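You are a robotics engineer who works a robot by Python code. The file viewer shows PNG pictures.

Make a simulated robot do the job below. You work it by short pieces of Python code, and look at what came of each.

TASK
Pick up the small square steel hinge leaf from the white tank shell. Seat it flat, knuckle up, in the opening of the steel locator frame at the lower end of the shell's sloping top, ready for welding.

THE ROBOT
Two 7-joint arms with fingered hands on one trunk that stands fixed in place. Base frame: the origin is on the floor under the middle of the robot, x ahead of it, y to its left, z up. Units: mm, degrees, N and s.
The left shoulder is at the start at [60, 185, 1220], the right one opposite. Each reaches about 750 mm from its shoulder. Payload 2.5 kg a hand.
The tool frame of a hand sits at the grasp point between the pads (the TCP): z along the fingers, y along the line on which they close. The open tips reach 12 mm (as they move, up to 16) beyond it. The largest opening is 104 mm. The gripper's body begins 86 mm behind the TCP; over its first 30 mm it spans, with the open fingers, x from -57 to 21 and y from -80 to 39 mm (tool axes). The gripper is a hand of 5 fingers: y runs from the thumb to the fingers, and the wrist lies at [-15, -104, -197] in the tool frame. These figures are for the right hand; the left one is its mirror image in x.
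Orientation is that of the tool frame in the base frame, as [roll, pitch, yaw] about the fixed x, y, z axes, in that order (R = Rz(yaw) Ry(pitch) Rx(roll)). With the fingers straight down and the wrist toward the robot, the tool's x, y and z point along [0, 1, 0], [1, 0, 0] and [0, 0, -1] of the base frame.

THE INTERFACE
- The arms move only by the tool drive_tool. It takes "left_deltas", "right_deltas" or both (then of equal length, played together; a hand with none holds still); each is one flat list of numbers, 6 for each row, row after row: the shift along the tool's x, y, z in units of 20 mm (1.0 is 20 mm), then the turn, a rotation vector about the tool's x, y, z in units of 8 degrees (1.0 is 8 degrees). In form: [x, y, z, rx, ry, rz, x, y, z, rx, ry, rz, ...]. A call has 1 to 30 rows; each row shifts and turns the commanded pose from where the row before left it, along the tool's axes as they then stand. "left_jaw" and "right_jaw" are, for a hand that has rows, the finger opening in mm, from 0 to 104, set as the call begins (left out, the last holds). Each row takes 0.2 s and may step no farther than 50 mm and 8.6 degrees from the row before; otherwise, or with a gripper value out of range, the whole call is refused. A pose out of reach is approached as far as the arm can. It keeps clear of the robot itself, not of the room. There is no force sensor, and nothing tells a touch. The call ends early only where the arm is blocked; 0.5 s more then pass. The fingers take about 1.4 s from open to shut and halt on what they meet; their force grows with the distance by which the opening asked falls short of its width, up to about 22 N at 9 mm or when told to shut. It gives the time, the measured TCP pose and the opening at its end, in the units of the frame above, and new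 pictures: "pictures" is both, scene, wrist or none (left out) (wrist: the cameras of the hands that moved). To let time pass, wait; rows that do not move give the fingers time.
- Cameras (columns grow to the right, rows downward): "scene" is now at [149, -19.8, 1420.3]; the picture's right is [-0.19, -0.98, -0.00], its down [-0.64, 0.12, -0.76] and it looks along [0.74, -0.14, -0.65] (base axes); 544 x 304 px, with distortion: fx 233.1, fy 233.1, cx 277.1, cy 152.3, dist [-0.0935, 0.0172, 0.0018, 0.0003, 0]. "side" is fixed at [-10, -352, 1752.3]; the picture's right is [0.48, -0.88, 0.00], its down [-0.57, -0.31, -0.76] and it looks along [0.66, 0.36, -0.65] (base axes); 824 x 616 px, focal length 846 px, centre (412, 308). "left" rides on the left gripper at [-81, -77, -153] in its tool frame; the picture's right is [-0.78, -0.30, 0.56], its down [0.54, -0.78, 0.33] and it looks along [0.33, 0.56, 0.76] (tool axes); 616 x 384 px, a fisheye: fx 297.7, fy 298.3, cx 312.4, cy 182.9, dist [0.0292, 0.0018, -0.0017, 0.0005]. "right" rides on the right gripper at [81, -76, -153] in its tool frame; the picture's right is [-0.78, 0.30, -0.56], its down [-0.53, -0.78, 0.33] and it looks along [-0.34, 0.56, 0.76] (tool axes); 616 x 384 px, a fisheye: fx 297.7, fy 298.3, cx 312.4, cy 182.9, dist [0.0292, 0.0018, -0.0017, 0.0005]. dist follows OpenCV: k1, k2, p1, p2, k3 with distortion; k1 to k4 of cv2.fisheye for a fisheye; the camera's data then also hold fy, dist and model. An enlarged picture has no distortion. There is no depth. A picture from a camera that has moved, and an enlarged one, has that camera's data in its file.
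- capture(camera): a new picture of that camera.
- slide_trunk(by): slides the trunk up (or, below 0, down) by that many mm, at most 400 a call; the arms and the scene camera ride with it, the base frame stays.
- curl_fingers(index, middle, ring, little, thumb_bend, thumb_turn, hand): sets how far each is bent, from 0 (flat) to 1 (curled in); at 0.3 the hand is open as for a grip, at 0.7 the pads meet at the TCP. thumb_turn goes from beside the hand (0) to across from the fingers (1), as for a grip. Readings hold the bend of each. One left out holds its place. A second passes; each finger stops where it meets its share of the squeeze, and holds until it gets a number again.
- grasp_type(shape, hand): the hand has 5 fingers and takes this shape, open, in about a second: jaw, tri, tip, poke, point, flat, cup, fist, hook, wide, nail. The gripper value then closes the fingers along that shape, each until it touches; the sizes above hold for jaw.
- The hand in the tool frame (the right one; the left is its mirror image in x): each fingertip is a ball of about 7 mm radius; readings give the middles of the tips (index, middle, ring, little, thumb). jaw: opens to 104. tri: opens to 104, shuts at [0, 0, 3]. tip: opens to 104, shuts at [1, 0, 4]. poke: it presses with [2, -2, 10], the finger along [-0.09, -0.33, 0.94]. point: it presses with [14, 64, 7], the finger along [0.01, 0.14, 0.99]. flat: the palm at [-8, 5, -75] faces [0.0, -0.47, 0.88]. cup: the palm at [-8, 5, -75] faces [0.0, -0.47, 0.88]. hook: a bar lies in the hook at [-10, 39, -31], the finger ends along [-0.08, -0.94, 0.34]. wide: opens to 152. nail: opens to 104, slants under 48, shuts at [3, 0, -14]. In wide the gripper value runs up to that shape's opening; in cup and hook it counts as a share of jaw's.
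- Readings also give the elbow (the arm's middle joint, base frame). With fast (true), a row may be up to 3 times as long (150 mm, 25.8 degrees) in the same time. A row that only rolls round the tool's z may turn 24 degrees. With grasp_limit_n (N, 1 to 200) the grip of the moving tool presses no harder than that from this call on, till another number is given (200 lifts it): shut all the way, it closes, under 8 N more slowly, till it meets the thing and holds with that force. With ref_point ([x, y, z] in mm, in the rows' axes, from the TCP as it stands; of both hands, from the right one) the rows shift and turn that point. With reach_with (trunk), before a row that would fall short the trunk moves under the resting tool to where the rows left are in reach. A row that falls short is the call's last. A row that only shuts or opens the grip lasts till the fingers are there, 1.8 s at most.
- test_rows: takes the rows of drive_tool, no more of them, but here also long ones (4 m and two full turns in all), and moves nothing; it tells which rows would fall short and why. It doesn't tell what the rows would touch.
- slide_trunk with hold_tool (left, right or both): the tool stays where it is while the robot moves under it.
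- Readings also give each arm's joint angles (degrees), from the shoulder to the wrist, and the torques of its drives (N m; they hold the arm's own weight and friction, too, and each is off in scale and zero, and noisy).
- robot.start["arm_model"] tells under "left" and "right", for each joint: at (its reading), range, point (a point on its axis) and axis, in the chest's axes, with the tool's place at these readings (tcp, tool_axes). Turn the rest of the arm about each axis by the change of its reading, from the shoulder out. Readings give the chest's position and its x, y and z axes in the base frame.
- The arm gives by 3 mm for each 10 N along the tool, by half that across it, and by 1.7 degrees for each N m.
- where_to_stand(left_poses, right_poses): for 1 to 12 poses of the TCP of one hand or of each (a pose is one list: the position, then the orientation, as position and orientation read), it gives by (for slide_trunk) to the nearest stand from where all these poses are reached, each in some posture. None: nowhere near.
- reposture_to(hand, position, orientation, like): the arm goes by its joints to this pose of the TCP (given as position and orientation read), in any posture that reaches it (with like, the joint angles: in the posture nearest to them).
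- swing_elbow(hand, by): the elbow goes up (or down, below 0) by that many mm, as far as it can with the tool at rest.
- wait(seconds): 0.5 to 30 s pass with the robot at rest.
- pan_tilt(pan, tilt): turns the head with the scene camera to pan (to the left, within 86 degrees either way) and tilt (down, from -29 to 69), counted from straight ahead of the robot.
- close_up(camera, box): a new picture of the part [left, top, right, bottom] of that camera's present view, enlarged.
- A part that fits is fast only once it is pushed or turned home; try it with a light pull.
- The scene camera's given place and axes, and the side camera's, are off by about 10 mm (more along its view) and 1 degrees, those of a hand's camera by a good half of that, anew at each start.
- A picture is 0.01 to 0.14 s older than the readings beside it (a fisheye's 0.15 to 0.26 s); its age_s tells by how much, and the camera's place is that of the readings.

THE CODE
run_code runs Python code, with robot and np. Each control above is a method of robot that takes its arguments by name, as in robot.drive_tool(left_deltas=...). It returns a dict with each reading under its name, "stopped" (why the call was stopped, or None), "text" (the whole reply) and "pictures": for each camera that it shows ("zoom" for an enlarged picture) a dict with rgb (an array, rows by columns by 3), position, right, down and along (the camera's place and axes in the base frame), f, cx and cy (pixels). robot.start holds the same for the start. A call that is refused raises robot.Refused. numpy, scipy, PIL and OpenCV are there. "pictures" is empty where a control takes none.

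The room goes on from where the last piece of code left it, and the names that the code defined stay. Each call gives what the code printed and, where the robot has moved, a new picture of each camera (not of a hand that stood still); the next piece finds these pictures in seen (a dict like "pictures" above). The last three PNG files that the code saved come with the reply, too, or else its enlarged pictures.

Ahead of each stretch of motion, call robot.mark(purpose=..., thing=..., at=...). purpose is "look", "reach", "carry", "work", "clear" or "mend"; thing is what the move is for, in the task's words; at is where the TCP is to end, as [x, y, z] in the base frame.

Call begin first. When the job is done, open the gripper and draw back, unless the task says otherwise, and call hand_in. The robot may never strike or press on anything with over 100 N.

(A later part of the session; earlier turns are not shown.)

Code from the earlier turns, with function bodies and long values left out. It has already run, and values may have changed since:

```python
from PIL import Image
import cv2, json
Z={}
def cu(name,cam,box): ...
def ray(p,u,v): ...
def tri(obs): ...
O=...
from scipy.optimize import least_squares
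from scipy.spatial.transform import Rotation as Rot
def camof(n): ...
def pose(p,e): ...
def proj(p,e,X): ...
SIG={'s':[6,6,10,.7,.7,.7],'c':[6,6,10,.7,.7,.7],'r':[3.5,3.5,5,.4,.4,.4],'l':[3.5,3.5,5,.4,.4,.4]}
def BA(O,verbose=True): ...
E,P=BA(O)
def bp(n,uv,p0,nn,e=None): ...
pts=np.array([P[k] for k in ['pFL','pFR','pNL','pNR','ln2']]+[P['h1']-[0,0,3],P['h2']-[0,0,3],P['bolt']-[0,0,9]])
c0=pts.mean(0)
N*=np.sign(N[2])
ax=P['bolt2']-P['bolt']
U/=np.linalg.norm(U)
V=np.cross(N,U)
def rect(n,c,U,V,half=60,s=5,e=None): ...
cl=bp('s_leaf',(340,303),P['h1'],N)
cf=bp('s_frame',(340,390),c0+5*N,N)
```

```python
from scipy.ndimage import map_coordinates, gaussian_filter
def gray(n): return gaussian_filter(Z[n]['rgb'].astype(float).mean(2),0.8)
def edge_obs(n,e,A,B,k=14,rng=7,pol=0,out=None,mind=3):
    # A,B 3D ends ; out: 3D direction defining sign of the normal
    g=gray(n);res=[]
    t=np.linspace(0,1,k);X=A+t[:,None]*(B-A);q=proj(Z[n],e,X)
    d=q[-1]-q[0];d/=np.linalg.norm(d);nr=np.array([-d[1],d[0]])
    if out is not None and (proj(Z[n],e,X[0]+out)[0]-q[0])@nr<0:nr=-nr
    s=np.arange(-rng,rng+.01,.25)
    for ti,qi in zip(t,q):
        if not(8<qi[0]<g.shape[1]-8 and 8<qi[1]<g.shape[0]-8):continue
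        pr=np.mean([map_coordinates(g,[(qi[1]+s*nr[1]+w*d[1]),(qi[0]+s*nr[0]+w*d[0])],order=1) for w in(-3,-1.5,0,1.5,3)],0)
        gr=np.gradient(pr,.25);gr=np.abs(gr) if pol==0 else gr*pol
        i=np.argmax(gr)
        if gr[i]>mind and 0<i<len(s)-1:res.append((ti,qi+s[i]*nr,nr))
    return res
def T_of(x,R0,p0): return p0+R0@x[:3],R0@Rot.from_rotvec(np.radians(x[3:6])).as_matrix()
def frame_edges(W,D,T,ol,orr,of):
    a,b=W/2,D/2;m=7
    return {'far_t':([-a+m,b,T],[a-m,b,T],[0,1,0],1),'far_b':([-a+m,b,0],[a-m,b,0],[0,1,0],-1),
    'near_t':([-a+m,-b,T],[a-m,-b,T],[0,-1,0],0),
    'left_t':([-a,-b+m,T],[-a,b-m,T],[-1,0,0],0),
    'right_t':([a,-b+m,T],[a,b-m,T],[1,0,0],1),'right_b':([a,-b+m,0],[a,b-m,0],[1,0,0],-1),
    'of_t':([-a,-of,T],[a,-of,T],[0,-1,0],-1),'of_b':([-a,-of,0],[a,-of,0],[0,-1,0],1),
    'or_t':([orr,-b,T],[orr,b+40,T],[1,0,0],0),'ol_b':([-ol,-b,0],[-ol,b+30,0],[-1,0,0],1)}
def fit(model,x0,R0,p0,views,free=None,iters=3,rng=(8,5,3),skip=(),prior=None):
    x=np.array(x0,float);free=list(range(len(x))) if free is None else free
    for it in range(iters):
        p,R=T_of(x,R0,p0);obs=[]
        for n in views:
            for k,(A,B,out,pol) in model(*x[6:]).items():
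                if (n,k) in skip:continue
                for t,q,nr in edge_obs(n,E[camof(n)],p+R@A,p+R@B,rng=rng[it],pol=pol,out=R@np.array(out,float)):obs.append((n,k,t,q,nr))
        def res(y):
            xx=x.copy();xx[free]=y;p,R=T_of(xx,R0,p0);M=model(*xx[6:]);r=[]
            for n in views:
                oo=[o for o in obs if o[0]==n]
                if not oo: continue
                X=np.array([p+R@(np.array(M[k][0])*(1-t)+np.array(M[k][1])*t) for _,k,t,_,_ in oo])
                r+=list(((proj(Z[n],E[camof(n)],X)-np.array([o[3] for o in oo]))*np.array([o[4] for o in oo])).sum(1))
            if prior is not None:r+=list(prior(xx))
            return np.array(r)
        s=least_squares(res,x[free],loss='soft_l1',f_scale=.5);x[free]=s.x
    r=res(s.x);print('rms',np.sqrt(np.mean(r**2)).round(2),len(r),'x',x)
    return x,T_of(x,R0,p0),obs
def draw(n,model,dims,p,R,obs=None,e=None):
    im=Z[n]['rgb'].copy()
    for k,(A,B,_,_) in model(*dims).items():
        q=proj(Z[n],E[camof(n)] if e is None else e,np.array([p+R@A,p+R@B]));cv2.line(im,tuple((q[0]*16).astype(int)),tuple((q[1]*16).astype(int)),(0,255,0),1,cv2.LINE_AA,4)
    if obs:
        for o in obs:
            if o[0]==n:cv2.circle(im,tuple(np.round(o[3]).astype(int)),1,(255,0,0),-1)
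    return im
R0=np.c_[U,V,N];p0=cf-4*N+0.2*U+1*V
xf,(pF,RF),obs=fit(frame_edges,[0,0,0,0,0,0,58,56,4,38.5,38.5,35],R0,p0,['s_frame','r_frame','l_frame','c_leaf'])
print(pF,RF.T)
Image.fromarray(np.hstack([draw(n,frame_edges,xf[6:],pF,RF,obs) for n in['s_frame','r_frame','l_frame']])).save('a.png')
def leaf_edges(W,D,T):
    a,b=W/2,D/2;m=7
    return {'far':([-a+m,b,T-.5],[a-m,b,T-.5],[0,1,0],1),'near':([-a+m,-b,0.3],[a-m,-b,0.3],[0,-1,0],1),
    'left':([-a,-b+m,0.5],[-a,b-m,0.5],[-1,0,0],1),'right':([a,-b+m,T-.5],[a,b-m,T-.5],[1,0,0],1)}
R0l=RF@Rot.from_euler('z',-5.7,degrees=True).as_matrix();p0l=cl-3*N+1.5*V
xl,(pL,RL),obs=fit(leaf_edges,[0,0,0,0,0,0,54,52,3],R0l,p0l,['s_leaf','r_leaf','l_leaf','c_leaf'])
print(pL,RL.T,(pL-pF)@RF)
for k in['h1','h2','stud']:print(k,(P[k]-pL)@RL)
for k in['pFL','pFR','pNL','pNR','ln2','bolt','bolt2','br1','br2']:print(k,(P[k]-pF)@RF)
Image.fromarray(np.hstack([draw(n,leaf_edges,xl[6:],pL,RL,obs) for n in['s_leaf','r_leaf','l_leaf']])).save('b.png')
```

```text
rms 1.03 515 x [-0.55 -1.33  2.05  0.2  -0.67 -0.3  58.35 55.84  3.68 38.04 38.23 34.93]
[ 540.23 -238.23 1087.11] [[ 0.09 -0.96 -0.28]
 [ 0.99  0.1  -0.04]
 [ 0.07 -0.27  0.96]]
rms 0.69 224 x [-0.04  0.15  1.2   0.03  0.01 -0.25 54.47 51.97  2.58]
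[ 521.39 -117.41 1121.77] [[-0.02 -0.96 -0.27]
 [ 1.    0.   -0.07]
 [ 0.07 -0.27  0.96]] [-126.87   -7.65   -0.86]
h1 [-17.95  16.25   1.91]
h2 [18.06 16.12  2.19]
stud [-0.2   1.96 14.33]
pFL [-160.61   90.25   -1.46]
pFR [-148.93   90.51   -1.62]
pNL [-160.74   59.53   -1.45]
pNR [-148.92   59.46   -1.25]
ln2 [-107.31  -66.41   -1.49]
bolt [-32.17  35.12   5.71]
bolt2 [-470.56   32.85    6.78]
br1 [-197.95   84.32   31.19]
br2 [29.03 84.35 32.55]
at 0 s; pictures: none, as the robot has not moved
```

View /workdir/runs/start0/a.png

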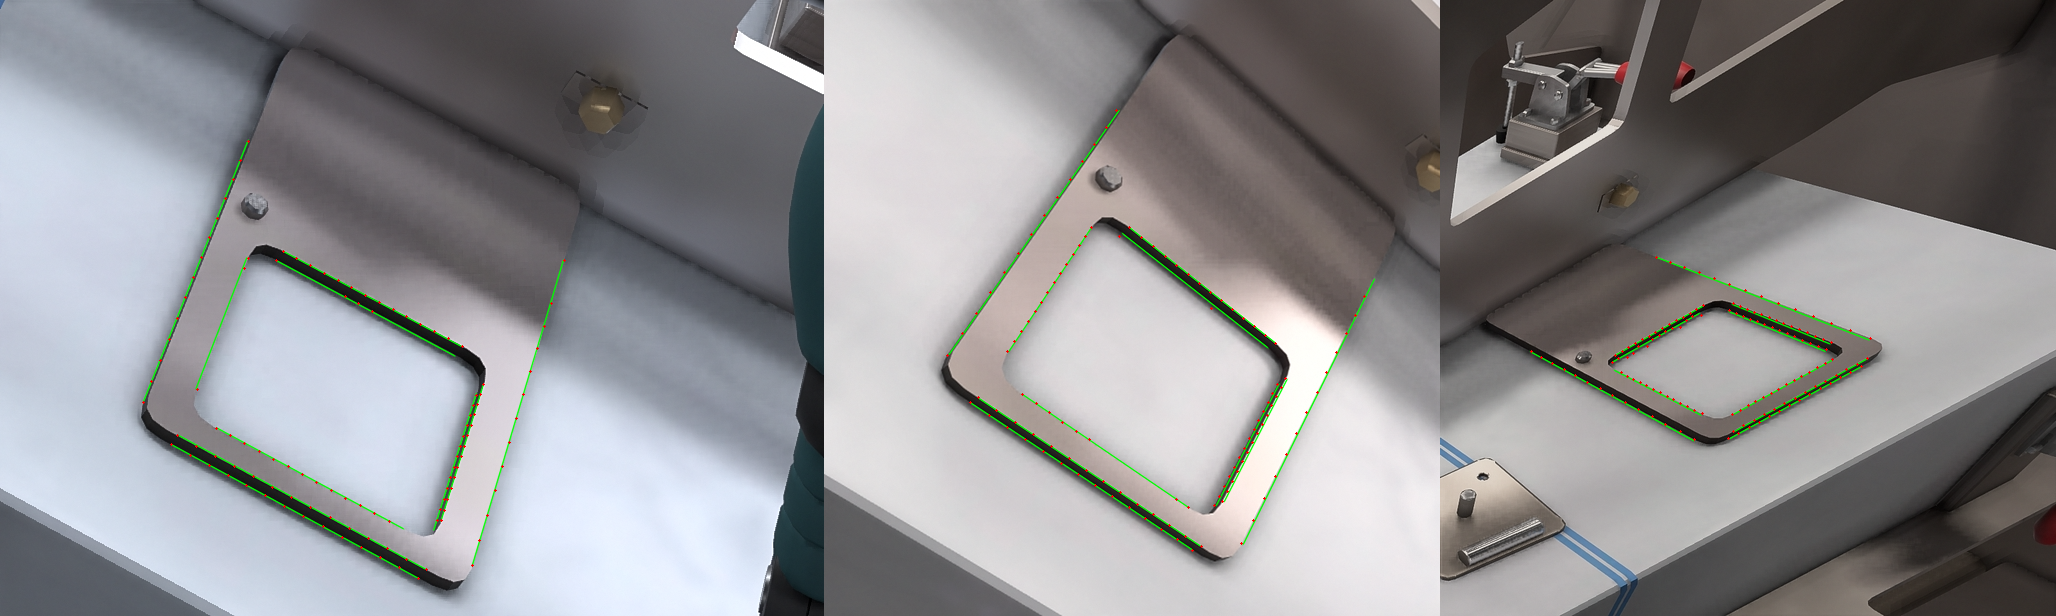

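View /workdir/runs/start0/b.png

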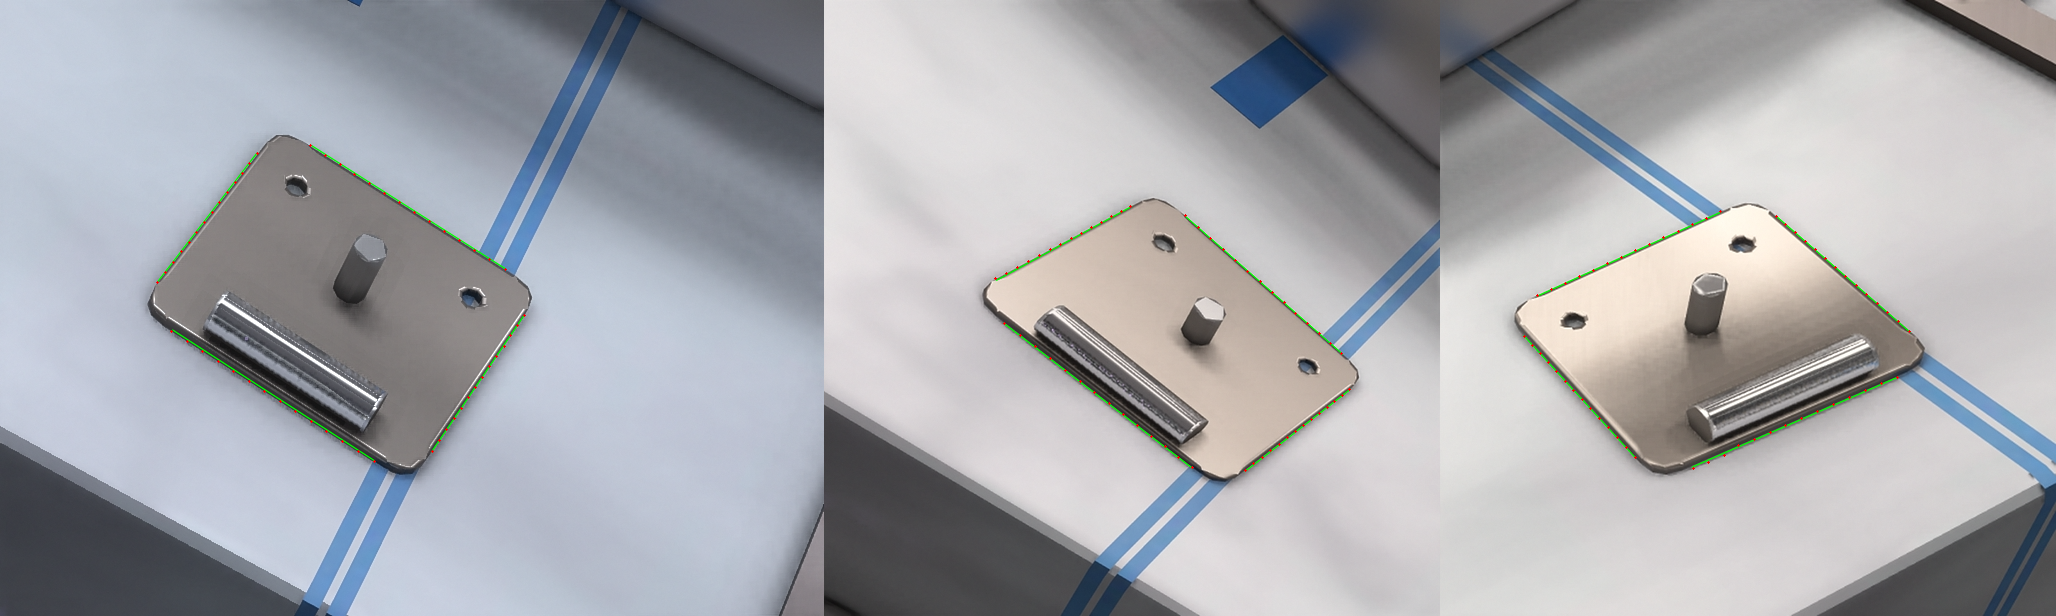

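```python
N=RF[:,2].copy();U=RF[:,0].copy();V=RF[:,1].copy()
wall=pF+92*V
for uv in[(250,28),(415,38),(455,50),(380,183)]:
    X=bp('c_wide',uv,wall,V);print('wall',uv,X,(X-pF)@RF)
ep=bp('c_wide',(380,183),wall,V)
for uv in[(485,65),(515,150),(520,290),(463,240)]:
    X=bp('c_wide',uv,ep,U);print('endplate',uv,X,(X-pF)@RF)
def Rm(o): return Rot.from_euler('xyz',o,degrees=True).as_matrix()
def eul(R): return Rot.from_matrix(R).as_euler('xyz',degrees=True)
def rows_from(p,R,poses):
    out=[]
    for q,S in poses:
        out+=list(R.T@(q-p)/20)+list(np.degrees(Rot.from_matrix(R.T@S).as_rotvec())/8);p,R=q,S
    return [float(v) for v in out]
def toolR(Rs,a):
    a=np.radians(a);y=Rs[:,1]*np.cos(a)-Rs[:,0]*np.sin(a);z=-Rs[:,2];return np.c_[np.cross(y,z),y,z]
cur=robot.start
pc=np.array(cur['right_position']);Rc=Rm(cur['right_orientation'])
def path(p,R,q,S,n,via=None,ease=True):
    rv=Rot.from_matrix(R.T@S).as_rotvec();out=[]
    for i in range(1,n+1):
        t=i/n
        if ease:t=0.5*t+0.5*(3*t*t-2*t**3)
        c=(p+q)/2 if via is None else via
        out.append(((1-t)**2*p+2*t*(1-t)*c+t*t*q,R@Rot.from_rotvec(rv*t).as_matrix()))
    return out
for a in(60,75,90):
    Rg=toolR(RL,a);g=pL+RL@[0,2,14.5];Rp=toolR(RF,a);pl=pF+RF@[0,2,14.5]
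    ps=path(pc,Rc,g+45*N,Rg,16)+[(g,Rg),(g+25*N,Rg)]+path(g+25*N,Rg,pl+25*N,Rp,5)+[(pl,Rp)]
    r=robot.test_rows(right_deltas=rows_from(pc,Rc,ps));print(a,eul(Rg),r['text'])
```

```text
wall (250, 28) [ 638.29 -217.33 1257.22] [-58.47  92.   164.64]
wall (415, 38) [ 661.4  -452.37 1221.31] [178.4   92.   195.59]
wall (455, 50) [ 668.11 -526.26 1197.72] [256.23  92.   193.47]
wall (380, 183) [ 653.88 -478.93  992.11] [266.64  92.   -17.74]
endplate (485, 65) [ 626.19 -539.5  1192.52] [266.64  49.2  189.06]
endplate (515, 150) [ 525.26 -530.1  1127.9 ] [266.64 -47.2  117.25]
endplate (520, 290) [ 411.94 -505.41 1006.54] [ 266.64 -151.79  -14.06]
endplate (463, 240) [ 498.96 -497.81 1008.  ] [266.64 -64.6   -8.48]
60 [168.32 -11.44 150.87] right hand would fall short: row 22, 23, 24 (row 22: joint 1, 5 at its end (1 is at the shoulder); short by 14.0 mm and 1.0 degrees; another posture of the arm reaches the last pose; with reach_with the robot looks for a place from which the rows are in reach)
right fingertips at the last pose, as now bent (base frame): [[560.0, -186.0, 1113.0], [576.0, -191.0, 1109.0], [592.0, -199.0, 1110.0], [606.0, -212.0, 1125.0], [516.0, -292.0, 1087.0]]
75 [165.79  -8.06 165.7 ] right hand would fall short: row 20, 21, 22, 23, 24 (row 20: joint 1, 5 at its end (1 is at the shoulder); short by 20.0 mm and 1.0 degrees; no clear posture reaches the last pose from here; it does with the tool turned by [-3.0, -14.0, -4.0] degrees about the base axes; with reach_with the robot looks for a place from which the rows are in reach)
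right fingertips at the last pose, as now bent (base frame): [[545.0, -183.0, 1115.0], [562.0, -185.0, 1112.0], [579.0, -188.0, 1114.0], [595.0, -197.0, 1130.0], [531.0, -296.0, 1085.0]]
90 [ 164.23   -4.16 -179.73] right hand would fall short: row 15, 16, 17, 20, 21, 22, 23, 24 (row 15: joint 1, 2 at its end (1 is at the shoulder); short by 7.0 mm and 2.0 degrees; no clear posture reaches the last pose from here; it does with the tool turned by [3.0, -29.0, -8.0] degrees about the base axes; with reach_with the robot looks for a place from which the rows are in reach)
right fingertips at the last pose, as now bent (base frame): [[530.0, -185.0, 1115.0], [547.0, -182.0, 1114.0], [564.0, -181.0, 1117.0], [580.0, -186.0, 1134.0], [546.0, -296.0, 1084.0]]
at 0 s; pictures: scene, side
```

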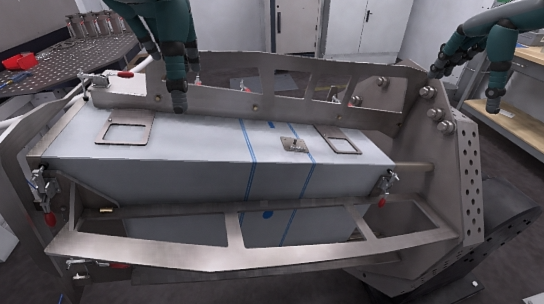

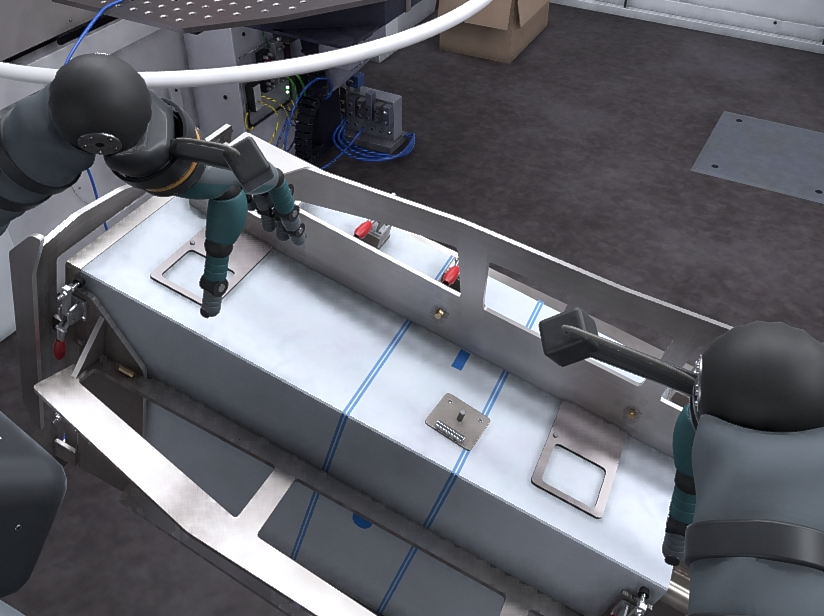

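```python
AM=robot.start['arm_model'];CP=np.array(cur['chest position']);CA=np.array(cur['chest axes']).T
def fk(h,q,dz=0):
    m=AM[h];R=np.eye(3);t=np.zeros(3);pts=[]
    for a,pt,ax,qi in zip(m['at'],m['point'],m['axis'],q):
        ax=np.array(ax)/np.linalg.norm(ax);pt=np.array(pt);pts.append(CP+[0,0,dz]+CA@(R@pt+t))
        Ri=Rot.from_rotvec(ax*np.radians(qi-a)).as_matrix();t=t+R@(pt-Ri@pt);R=R@Ri
    return CP+[0,0,dz]+CA@(R@np.array(m['tcp'])+t),CA@R@np.array(m['tool_axes']).T,pts
print(fk('right',AM['right']['at'])[:2])
def ik(h,p,R,q0,dz=0,w=0.02):
    rg=np.array(AM[h]['range']);mid=rg.mean(1);hw=(rg[:,1]-rg[:,0])/2
    def res(q):
        pp,RR,_=fk(h,q,dz)
        return np.r_[pp-p,np.degrees(Rot.from_matrix(RR.T@R).as_rotvec())*3,w*30*((q-mid)/hw)**5]
    s=least_squares(res,np.clip(q0,rg[:,0]+.1,rg[:,1]-.1),bounds=(rg[:,0],rg[:,1]),max_nfev=60)
    return s.x,np.linalg.norm(s.fun[:6]),np.min(np.minimum(s.x-rg[:,0],rg[:,1]-s.x))
def toolR2(Rs,a,lean): return toolR(Rs,a)@Rot.from_euler('y',lean,degrees=True).as_matrix()
g=pL+RL@[0,2,14.5];pl=pF+RF@[0,2,14.5]
for h,As,Ls in(('right',(50,65,80,90),(0,-15,-30)),('left',(-60,-90),(0,20))):
  for a in As:
    for lean in Ls:
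        q=np.array(AM[h]['at']);o=[]
        for pp,Rs in((g,RL),(pl,RF)):
            q,e,m=ik(h,pp,toolR2(Rs,a,lean),q);o.append(f'{np.round(q)} err {e:.1f} marg {m:.0f} elb {np.round(fk(h,q)[2][3])}')
        print(h,a,lean,toolR2(RF,a,lean)[:,2],*o,sep=' | ')
```

```text
(array([ 412.73, -346.57, 1279.11]), array([[ 0.,  1.,  0.],
       [ 1., -0., -0.],
       [-0.,  0., -1.]]))
right | 50 | 0 | [-0.07  0.27 -0.96] | [-60. 136.  59.  77. 147. -50. -32.] err 0.0 marg 6 elb [ 245. -359. 1312.] | [-66. 135.  51.  52. 164. -68. -63.] err 4.8 marg 0 elb [ 249. -365. 1289.]
right | 50 | -15 | [ 0.14  0.12 -0.98] | [-52. 135.  54.  91. 129. -38. -20.] err 0.0 marg 12 elb [ 226. -364. 1335.] | [-59. 127.  51.  73. 149. -50. -59.] err 0.0 marg 7 elb [ 215. -392. 1298.]
right | 50 | -30 | [ 0.35 -0.03 -0.94] | [-47. 135.  52. 104.  96. -33.   6.] err 0.0 marg 12 elb [ 217. -364. 1348.] | [-48. 122.  41.  91. 133. -31. -50.] err 0.0 marg 18 elb [ 186. -405. 1312.]
right | 65 | 0 | [-0.07  0.27 -0.96] | [-66. 139.  64.  66. 155. -62. -52.] err 0.0 marg 0 elb [ 262. -347. 1299.] | [-66. 136.  52.  51. 164. -74. -75.] err 22.1 marg 0 elb [ 253. -361. 1291.]
right | 65 | -15 | [ 0.17  0.18 -0.97] | [-57. 134.  58.  85. 144. -44. -48.] err 0.0 marg 9 elb [ 233. -368. 1319.] | [-65. 129.  56.  62. 158. -63. -80.] err 0.0 marg 1 elb [ 232. -383. 1285.]
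right | 65 | -30 | [ 0.41  0.08 -0.91] | [-48. 132.  49. 101. 122. -27. -32.] err 0.0 marg 15 elb [ 210. -376. 1338.] | [-56. 120.  50.  83. 150. -41. -80.] err 0.0 marg 10 elb [ 191. -410. 1290.]
right | 80 | 0 | [-0.07  0.27 -0.96] | [-66. 145.  60.  57. 164. -71. -70.] err 6.9 marg 0 elb [ 275. -327. 1303.] | [-66. 138.  52.  49. 164. -80. -88.] err 37.5 marg 0 elb [ 258. -354. 1293.]
right | 80 | -15 | [ 0.19  0.25 -0.95] | [-63. 135.  62.  76. 154. -54. -70.] err 0.0 marg 3 elb [ 245. -363. 1304.] | [-66. 132.  54.  56. 164. -71. -95.] err 12.0 marg 0 elb [ 242. -373. 1287.]
right | 80 | -30 | [ 0.43  0.2  -0.88] | [-55. 128.  56.  94. 144. -34. -68.] err 0.0 marg 11 elb [ 215. -386. 1313.] | [ -64.  122.   56.   71.  161.  -56. -103.] err 0.0 marg 2 elb [ 208. -404. 1277.]
right | 90 | 0 | [-0.07  0.27 -0.96] | [-66. 147.  60.  55. 164. -76. -78.] err 17.1 marg 0 elb [ 279. -319. 1305.] | [-66. 140.  51.  47. 164. -84. -96.] err 46.3 marg 0 elb [ 263. -347. 1295.]
right | 90 | -15 | [ 0.19  0.29 -0.94] | [-66. 137.  65.  69. 159. -62. -83.] err 0.0 marg 0 elb [ 257. -354. 1297.] | [ -66.  134.   54.   54.  164.  -76. -103.] err 23.4 marg 0 elb [ 246. -369. 1289.]
right | 90 | -30 | [ 0.43  0.29 -0.85] | [-60. 128.  60.  88. 153. -42. -86.] err 0.0 marg 6 elb [ 222. -386. 1300.] | [ -66.  125.   57.   66.  164.  -63. -112.] err 8.7 marg 0 elb [ 217. -398. 1277.]
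left | -60 | 0 | [-0.07  0.27 -0.96] | [107. -23. -90.  14. 105. -81. -23.] err 3.8 marg 0 elb [ 290.   61. 1290.] | [101. -23. -90.  32.  92. -60.   1.] err 55.9 marg 0 elb [ 297.   61. 1265.]
left | -60 | 20 | [ 0.21  0.45 -0.87] | [108. -14. -90.  46.  85. -76.  -8.] err 0.0 marg 9 elb [ 305.  100. 1298.] | [101. -23. -90.  43.  72. -62.   5.] err 55.1 marg 0 elb [ 297.   61. 1264.]
left | -90 | 0 | [-0.07  0.27 -0.96] | [103. -23. -61.   9.  88. -89. -54.] err 29.4 marg 0 elb [ 293.   64. 1284.] | [100. -23. -90.  25. 111. -63. -36.] err 71.9 marg 0 elb [ 297.   61. 1262.]
left | -90 | 20 | [ 0.27  0.29 -0.92] | [106. -14. -86.  33. 104. -78. -50.] err 0.0 marg 9 elb [ 307.   99. 1291.] | [101. -23. -90.  34.  96. -58. -35.] err 47.0 marg 0 elb [ 297.   61. 1264.]
at 0 s; pictures: none, as the robot has not moved
```

```python
for dz in(0,60,-100):
  for a in (55,62):
    for lean in (-15,-22,-30):
        q=np.array(AM['right']['at']);o=[]
        for pp,Rs in((g,RL),(pl,RF)):
            q,e,m=ik('right',pp,toolR2(Rs,a,lean),q,dz);o.append(f'{np.round(q)} err {e:.1f} marg {m:.0f}')
        print(dz,a,lean,*o,sep=' | ')
# knuckle left end centre
O2={'kL':dict(l_leaf=(259,424),s_leaf=(217,316),r_leaf=(224,322),c_leaf=(118,195))}
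def tri2(obs):
    s=least_squares(lambda X:np.concatenate([proj(Z[n],E[camof(n)],X)[0]-uv for n,uv in obs.items()]),tri(obs)[0]);return s.x,s.fun
X,f=tri2(O2['kL']);print('knuckle',(X-pL)@RL,f)
cu('c_front','scene',[200,180,460,290])
cu('l_front','left',[400,220,560,340])
def knuckle_draw(n,p,R,vc,zc,r,L):
    im=Z[n]['rgb'].copy();th=np.linspace(0,2*np.pi,40)
    for u in(-L/2,L/2):
        q=proj(Z[n],E[camof(n)],p+np.c_[0*th+u,vc+r*np.cos(th),zc+r*np.sin(th)]@R.T)
        cv2.polylines(im,[(q*16).astype(np.int32)],True,(0,255,0),1,cv2.LINE_AA,4)
    return im
Image.fromarray(np.hstack([knuckle_draw(n,pL,RL,-20,6,4,32) for n in['s_leaf','r_leaf','l_leaf']])).save('a.png')
```

```text
0 | 55 | -15 | [-53. 134.  55.  89. 134. -39. -30.] err 0.0 marg 13 | [-61. 127.  53.  69. 153. -54. -67.] err 0.0 marg 5
0 | 55 | -22 | [-49. 134.  52.  96. 123. -34. -21.] err 0.0 marg 13 | [-56. 124.  49.  79. 147. -45. -65.] err 0.0 marg 10
0 | 55 | -30 | [-46. 134.  50. 103. 104. -30.  -5.] err 0.0 marg 13 | [-51. 121.  44.  89. 139. -34. -61.] err 0.0 marg 15
0 | 62 | -15 | [-56. 134.  57.  86. 141. -42. -42.] err 0.0 marg 10 | [-64. 128.  55.  64. 157. -60. -76.] err 0.0 marg 2
0 | 62 | -22 | [-51. 133.  53.  94. 132. -35. -36.] err 0.0 marg 14 | [-60. 124.  52.  74. 153. -50. -76.] err 0.0 marg 6
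0 | 62 | -30 | [-47. 133.  49. 102. 117. -27. -24.] err 0.0 marg 14 | [-55. 120.  48.  85. 147. -39. -75.] err 0.0 marg 11
60 | 55 | -15 | [-57. 135.  49.  92. 136. -29. -34.] err 0.0 marg 9 | [-66. 128.  47.  71. 160. -47. -76.] err 0.0 marg 0
60 | 55 | -22 | [-53. 135.  45.  99. 120. -22. -21.] err 0.0 marg 12 | [-63. 124.  46.  80. 153. -37. -74.] err 0.0 marg 3
60 | 55 | -30 | [-51. 136.  43. 106.  89. -20.   7.] err 0.0 marg 11 | [-58. 121.  42.  90. 144. -25. -70.] err 0.0 marg 8
60 | 62 | -15 | [-60. 134.  51.  89. 144. -33. -49.] err 0.0 marg 6 | [-66. 129.  46.  69. 164. -50. -85.] err 5.6 marg 0
60 | 62 | -22 | [-56. 133.  47.  97. 133. -24. -41.] err 0.0 marg 10 | [-66. 124.  49.  76. 159. -43. -85.] err 0.0 marg 0
60 | 62 | -30 | [-51. 134.  42. 104. 109. -16. -20.] err 0.0 marg 13 | [-62. 120.  46.  86. 153. -31. -85.] err 0.0 marg 4
-100 | 55 | -15 | [-51. 138.  68.  77. 133. -58. -25.] err 0.0 marg 9 | [-56. 131.  64.  59. 146. -69. -57.] err 0.0 marg 10
-100 | 55 | -22 | [-47. 136.  66.  84. 125. -53. -21.] err 0.0 marg 11 | [-51. 127.  60.  70. 141. -60. -55.] err 0.0 marg 15
-100 | 55 | -30 | [-44. 135.  64.  92. 115. -48. -14.] err 0.0 marg 12 | [-46. 124.  55.  80. 135. -51. -53.] err 0.0 marg 20
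-100 | 62 | -15 | [-53. 138.  70.  74. 138. -60. -36.] err 0.0 marg 9 | [-59. 133.  66.  53. 149. -75. -66.] err 0.0 marg 7
-100 | 62 | -22 | [-49. 136.  67.  82. 131. -53. -32.] err 0.0 marg 11 | [-54. 128.  62.  65. 146. -65. -65.] err 0.0 marg 12
-100 | 62 | -30 | [-45. 134.  64.  91. 122. -46. -26.] err 0.0 marg 13 | [-49. 123.  58.  77. 141. -54. -64.] err 0.0 marg 17
knuckle [-15.46 -20.73   3.93] [ 1.89  2.71 -0.64 -2.84  2.38 -0.32 -0.9   2.05]
c_front (307, 544, 3) {'position': array([ 149. ,  -19.8, 1420.3]), 'right': array([-0.19, -0.98, -0.  ]), 'down': array([-0.64,  0.12, -0.76]), 'along': array([ 0.74, -0.14, -0.65]), 'f': 453.9, 'cx': 156.4, 'cy': -19.1, 'age_s': 0.03}
l_front (616, 616, 3) {'position': array([ 363.6,  -32.7, 1460. ]), 'right': array([-0.3 , -0.78, -0.56]), 'down': array([-0.78,  0.54, -0.33]), 'along': array([ 0.55,  0.34, -0.76]), 'f': 685.9, 'cx': -208.6, 'cy': 2.7, 'age_s': 0.247}
at 0 s; pictures: c_front.png, l_front.png
```

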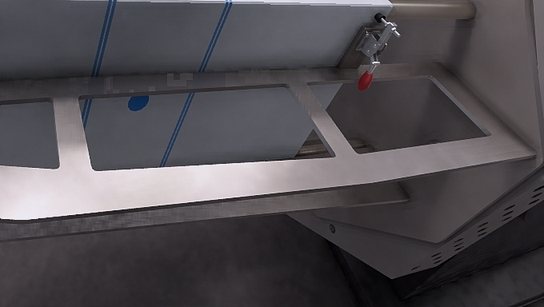

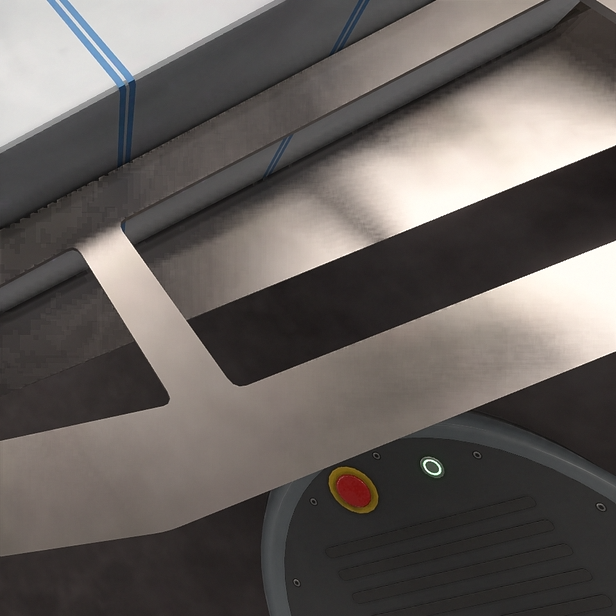

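View /workdir/runs/start0/a.png

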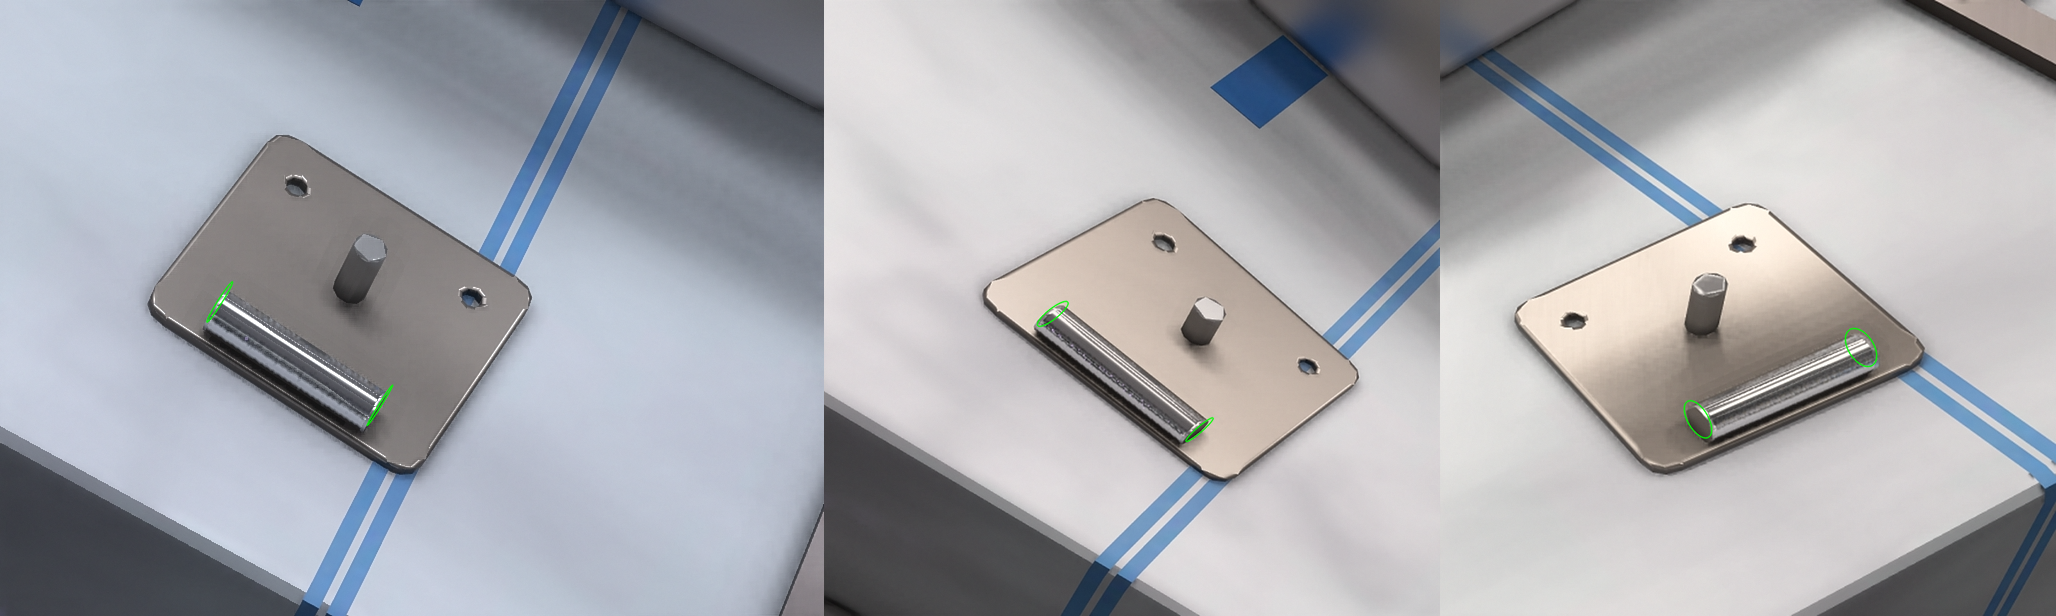

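```python
X,f=tri2(dict(c_front=(97,170),l_front=(241,385)));print('front rail',X,(X-pF)@RF,f)
A_,L_=58,-22
Rg=toolR2(RL,A_,L_);Rp=toolR2(RF,A_,L_)
ps=path(pc,Rc,g+45*N,Rg,14,via=np.array([455,-230,1270.]))+[(g,Rg),(g+25*N,Rg)]+path(g+25*N,Rg,pl+25*N,Rp,5)+[(pl,Rp),(pl+60*N-30*V,Rp)]
r=robot.test_rows(right_deltas=rows_from(pc,Rc,ps));print(r['text'])
print(np.abs(np.array(rows_from(pc,Rc,ps)).reshape(-1,6)).max(0))
for name,pt in dict(cam=[81,-76,-153],wrist=[-15,-104,-197],b1=[-57,39,-86],b2=[-57,39,-129],f=[-58,65,10],f2=[-58,65,-20]).items():
    print(name,(pl+Rp@pt-pF)@RF)
```

```text
front rail [ 340.14    3.25 1070.63] [-244.13 -172.82  -95.68] [-1.44  0.01  0.65 -0.34]
every row is in reach
right fingertips at the last pose, as now bent (base frame): [[538.0, -206.0, 1169.0], [553.0, -214.0, 1172.0], [566.0, -222.0, 1179.0], [573.0, -233.0, 1199.0], [490.0, -311.0, 1147.0]]
[0.93 1.22 3.26 0.17 0.04 0.61]
cam [  -5.72 -150.57  126.02]
wrist [  56.46 -103.9   202.77]
b1 [-22.14  40.16 115.59]
b2 [-30.68  26.5  155.46]
f [-24.64  85.23  26.96]
f2 [-30.6   75.7   54.77]
at 0 s; pictures: scene, side
```

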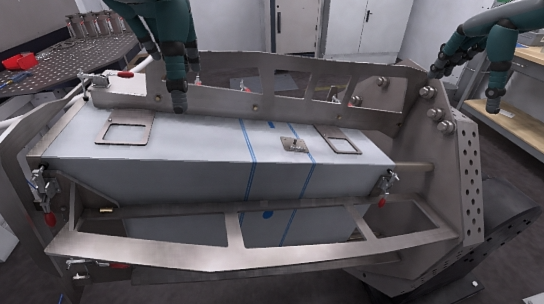

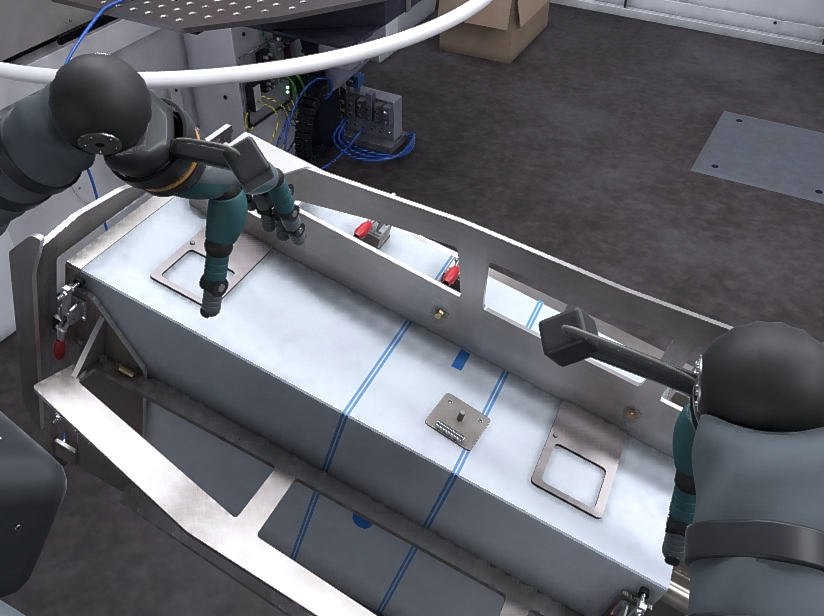

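```python
pre=g+32*N
robot.mark(purpose="reach",thing="steel hinge leaf",at=[float(v) for v in g])
r=robot.grasp_type(shape="tip",hand="right")
print(r['right_fingertips'],r['right_opening'],r['right_bend'],r['right_position'],r['right_orientation'])
ps=path(pc,Rc,pre,Rg,13,via=np.array([490,-185,1265.]))
rows=rows_from(pc,Rc,ps);print(np.array(rows).reshape(-1,6))
t=robot.test_rows(right_deltas=rows);print(t['text'])
if 'every row is in reach' in t['text']:
    r=robot.drive_tool(right_deltas=rows,right_jaw=20)
    cmd=(pre.copy(),Rg.copy())
    print(r['text']);print(pre,eul(Rg))
```

```text
[[1.5, 57.3, 3.1], [-8.7, -4.2, -42.2], [-25.4, -8.2, -49.5], [-36.1, -9.2, -55.2], [-0.2, -58.6, 2.2]] 103.2 [0.31, 0.9, 0.92, 0.92, 0.3, 0.97] [417.2, -349.2, 1278.7] [-179.8, 0.0, 90.0]
[[ 0.76  0.34  0.07 -0.09 -0.02 -0.32]
 [ 0.94  0.47  0.13 -0.12 -0.03 -0.43]
 [ 1.04  0.61  0.2  -0.14 -0.03 -0.51]
 [ 1.06  0.72  0.29 -0.16 -0.04 -0.58]
 [ 1.01  0.81  0.39 -0.17 -0.04 -0.63]
 [ 0.9   0.86  0.5  -0.18 -0.04 -0.65]
 [ 0.76  0.86  0.59 -0.18 -0.04 -0.66]
 [ 0.61  0.81  0.67 -0.18 -0.04 -0.65]
 [ 0.46  0.72  0.73 -0.17 -0.04 -0.63]
 [ 0.34  0.61  0.74 -0.16 -0.04 -0.58]
 [ 0.23  0.48  0.71 -0.14 -0.03 -0.51]
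 [ 0.16  0.35  0.63 -0.12 -0.03 -0.43]
 [ 0.1   0.23  0.5  -0.09 -0.02 -0.32]]
every row is in reach
right fingertips at the last pose, as now bent (base frame): [[556.0, -80.0, 1175.0], [519.0, -139.0, 1209.0], [528.0, -152.0, 1218.0], [535.0, -160.0, 1225.0], [493.0, -176.0, 1154.0]]
clock: 4.5
left_position: [441.1, 50.4, 1309.0]
left_orientation: [-179.8, -0.1, 90.0]
left_opening: 103.6
left_shape: jaw
left_bend: [0.3, 0.3, 0.3, 0.3, 0.3, 0.97]
left_fingertips: [[-5.5, 58.4, 2.5], [10.9, 58.7, 3.9], [27.8, 59.7, -0.1], [42.5, 57.1, -19.1], [-0.5, -59.1, 1.8]]
left_joint angles: [118.7, 20.8, -63.7, 85.8, 79.8, -112.4, 61.1]
left_joint torques: [9.47, -0.13, 3.3, -1.94, -0.52, 0.35, -0.12]
left_elbow: [284.6, 264.0, 1357.2]
right_position: [526.6, -129.4, 1168.6]
right_orientation: [168.8, 9.7, 144.3]
right_opening: 19.4
right_shape: tip
right_bend: [0.62, 0.93, 0.95, 0.96, 0.63, 1.0]
right_fingertips: [[0.5, 16.8, 3.7], [-9.1, -4.1, -47.5], [-25.1, -6.8, -54.1], [-36.9, -7.8, -61.9], [0.2, -17.9, 3.0]]
right_joint angles: [-47.9, 132.4, 56.0, 93.0, 127.4, -40.1, -27.1]
right_joint torques: [9.59, 1.71, 5.14, -2.01, 0.03, 0.93, 0.05]
right_elbow: [212.3, -372.0, 1341.3]
right joints allow a turn about the tool's z of: [30.0, -50.0]
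trunk travel left (down, up): [-775.0, 75.0]
chest position: [4.3, -1.6, 1219.9]
chest axes: [[1.0, 0.0, -0.004], [0.0, 1.0, 0.0008], [0.004, -0.0008, 1.0]]
head pan, tilt: [-10.7, 40.5]
[ 526.71 -130.02 1166.25] [168.8    9.75 144.6 ]
at 4 s; pictures: scene, right, side
```

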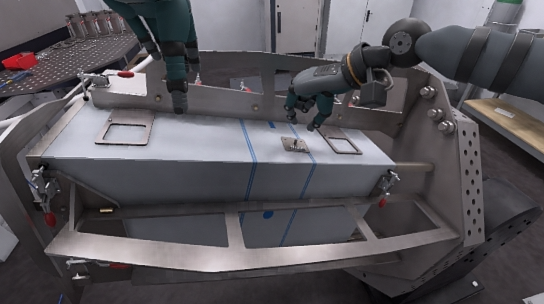

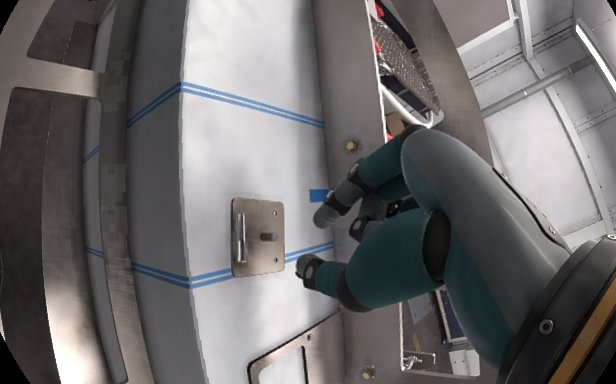

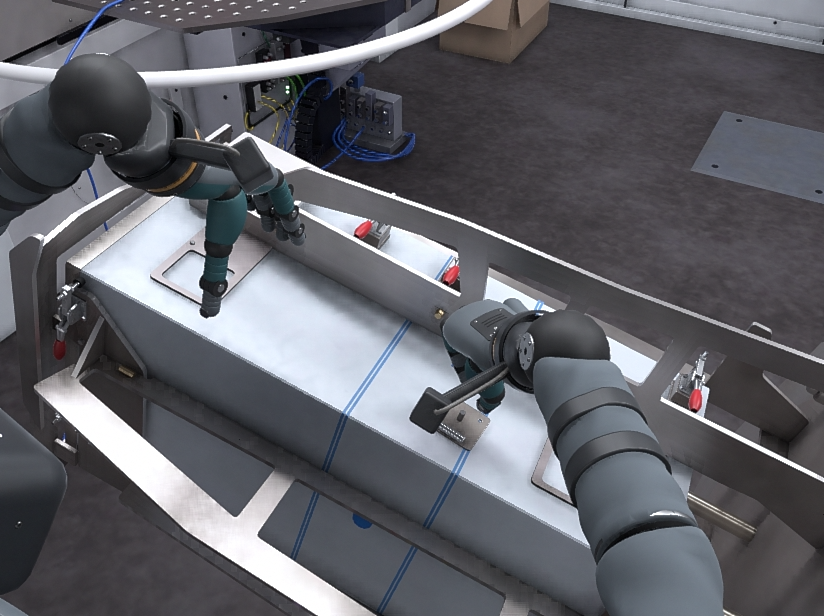

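```python
S1=r
cu('r1','right',[220,180,350,300])
cu('l1','left',[450,75,550,165])
cu('c1','scene',[268,100,348,160])
```

```text
r1 (616, 616, 3) {'position': array([ 383.7, -156.6, 1288.1]), 'right': array([ 0.65, -0.24,  0.73]), 'down': array([ 0.09, -0.92, -0.38]), 'along': array([ 0.76,  0.31, -0.57]), 'f': 1311.9, 'cx': 441.2, 'cy': 35.3, 'age_s': 0.19}
l1 (616, 616, 3) {'position': array([ 363.6,  -32.4, 1459.8]), 'right': array([-0.3 , -0.77, -0.56]), 'down': array([-0.78,  0.54, -0.33]), 'along': array([ 0.55,  0.34, -0.76]), 'f': 1104.8, 'cx': -547.1, 'cy': 607.0, 'age_s': 0.232}
c1 (307, 544, 3) {'position': array([ 150.1,  -18.9, 1420.2]), 'right': array([-0.19, -0.98,  0.  ]), 'down': array([-0.64,  0.12, -0.76]), 'along': array([ 0.74, -0.14, -0.65]), 'f': 1177.8, 'cx': 113.3, 'cy': 268.1, 'age_s': 0.049}
at 4 s; pictures: r1.png, l1.png, c1.png
```

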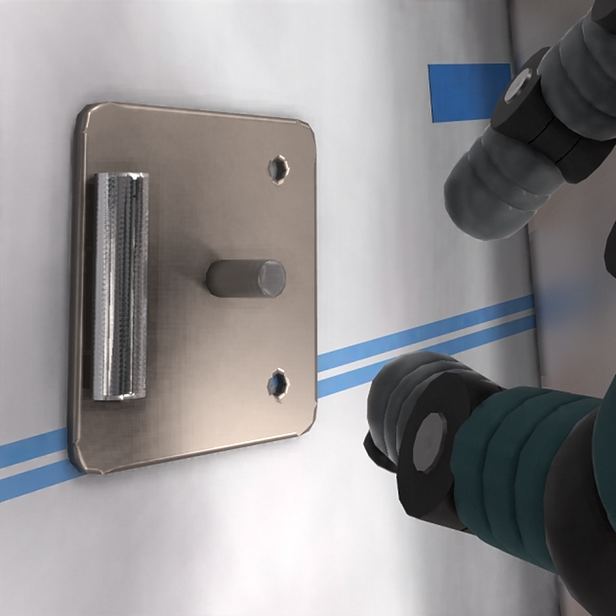

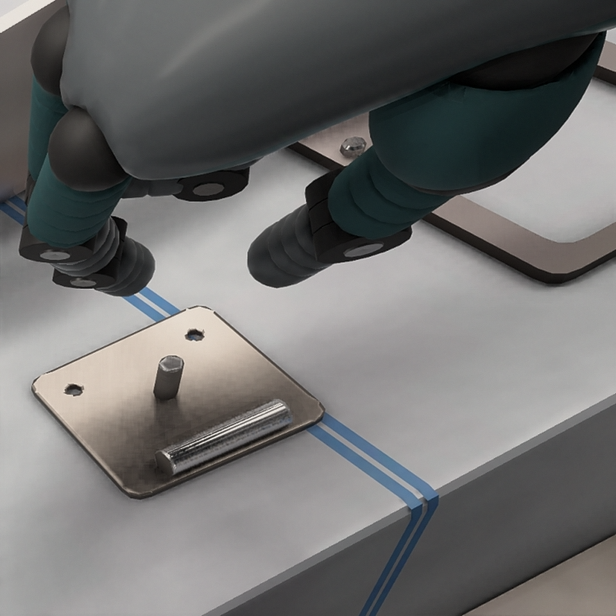

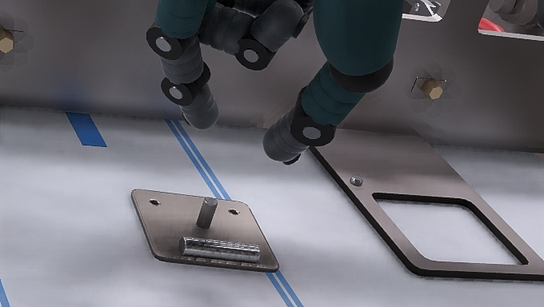

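```python
cu('s1','side',[400,350,540,455])
cu('r1b','right',[235,300,395,384])
cu('r1c','right',[290,125,380,215])
```

```text
s1 (616, 824, 3) {'position': array([ -10. , -352. , 1752.3]), 'right': array([ 0.48, -0.88,  0.  ]), 'down': array([-0.57, -0.31, -0.76]), 'along': array([ 0.66,  0.36, -0.65]), 'f': 4964.5, 'cx': 71.7, 'cy': -246.4, 'age_s': 0.031}
r1b (616, 616, 3) {'position': array([ 383.7, -156.6, 1288.1]), 'right': array([ 0.65, -0.24,  0.73]), 'down': array([ 0.09, -0.92, -0.38]), 'along': array([ 0.76,  0.31, -0.57]), 'f': 958.1, 'cx': 297.4, 'cy': -276.5, 'age_s': 0.19}
r1c (616, 616, 3) {'position': array([ 383.7, -156.6, 1288.1]), 'right': array([ 0.65, -0.24,  0.73]), 'down': array([ 0.09, -0.92, -0.38]), 'along': array([ 0.76,  0.31, -0.57]), 'f': 1989.6, 'cx': 151.8, 'cy': 397.1, 'age_s': 0.19}
at 4 s; pictures: s1.png, r1b.png, r1c.png
```

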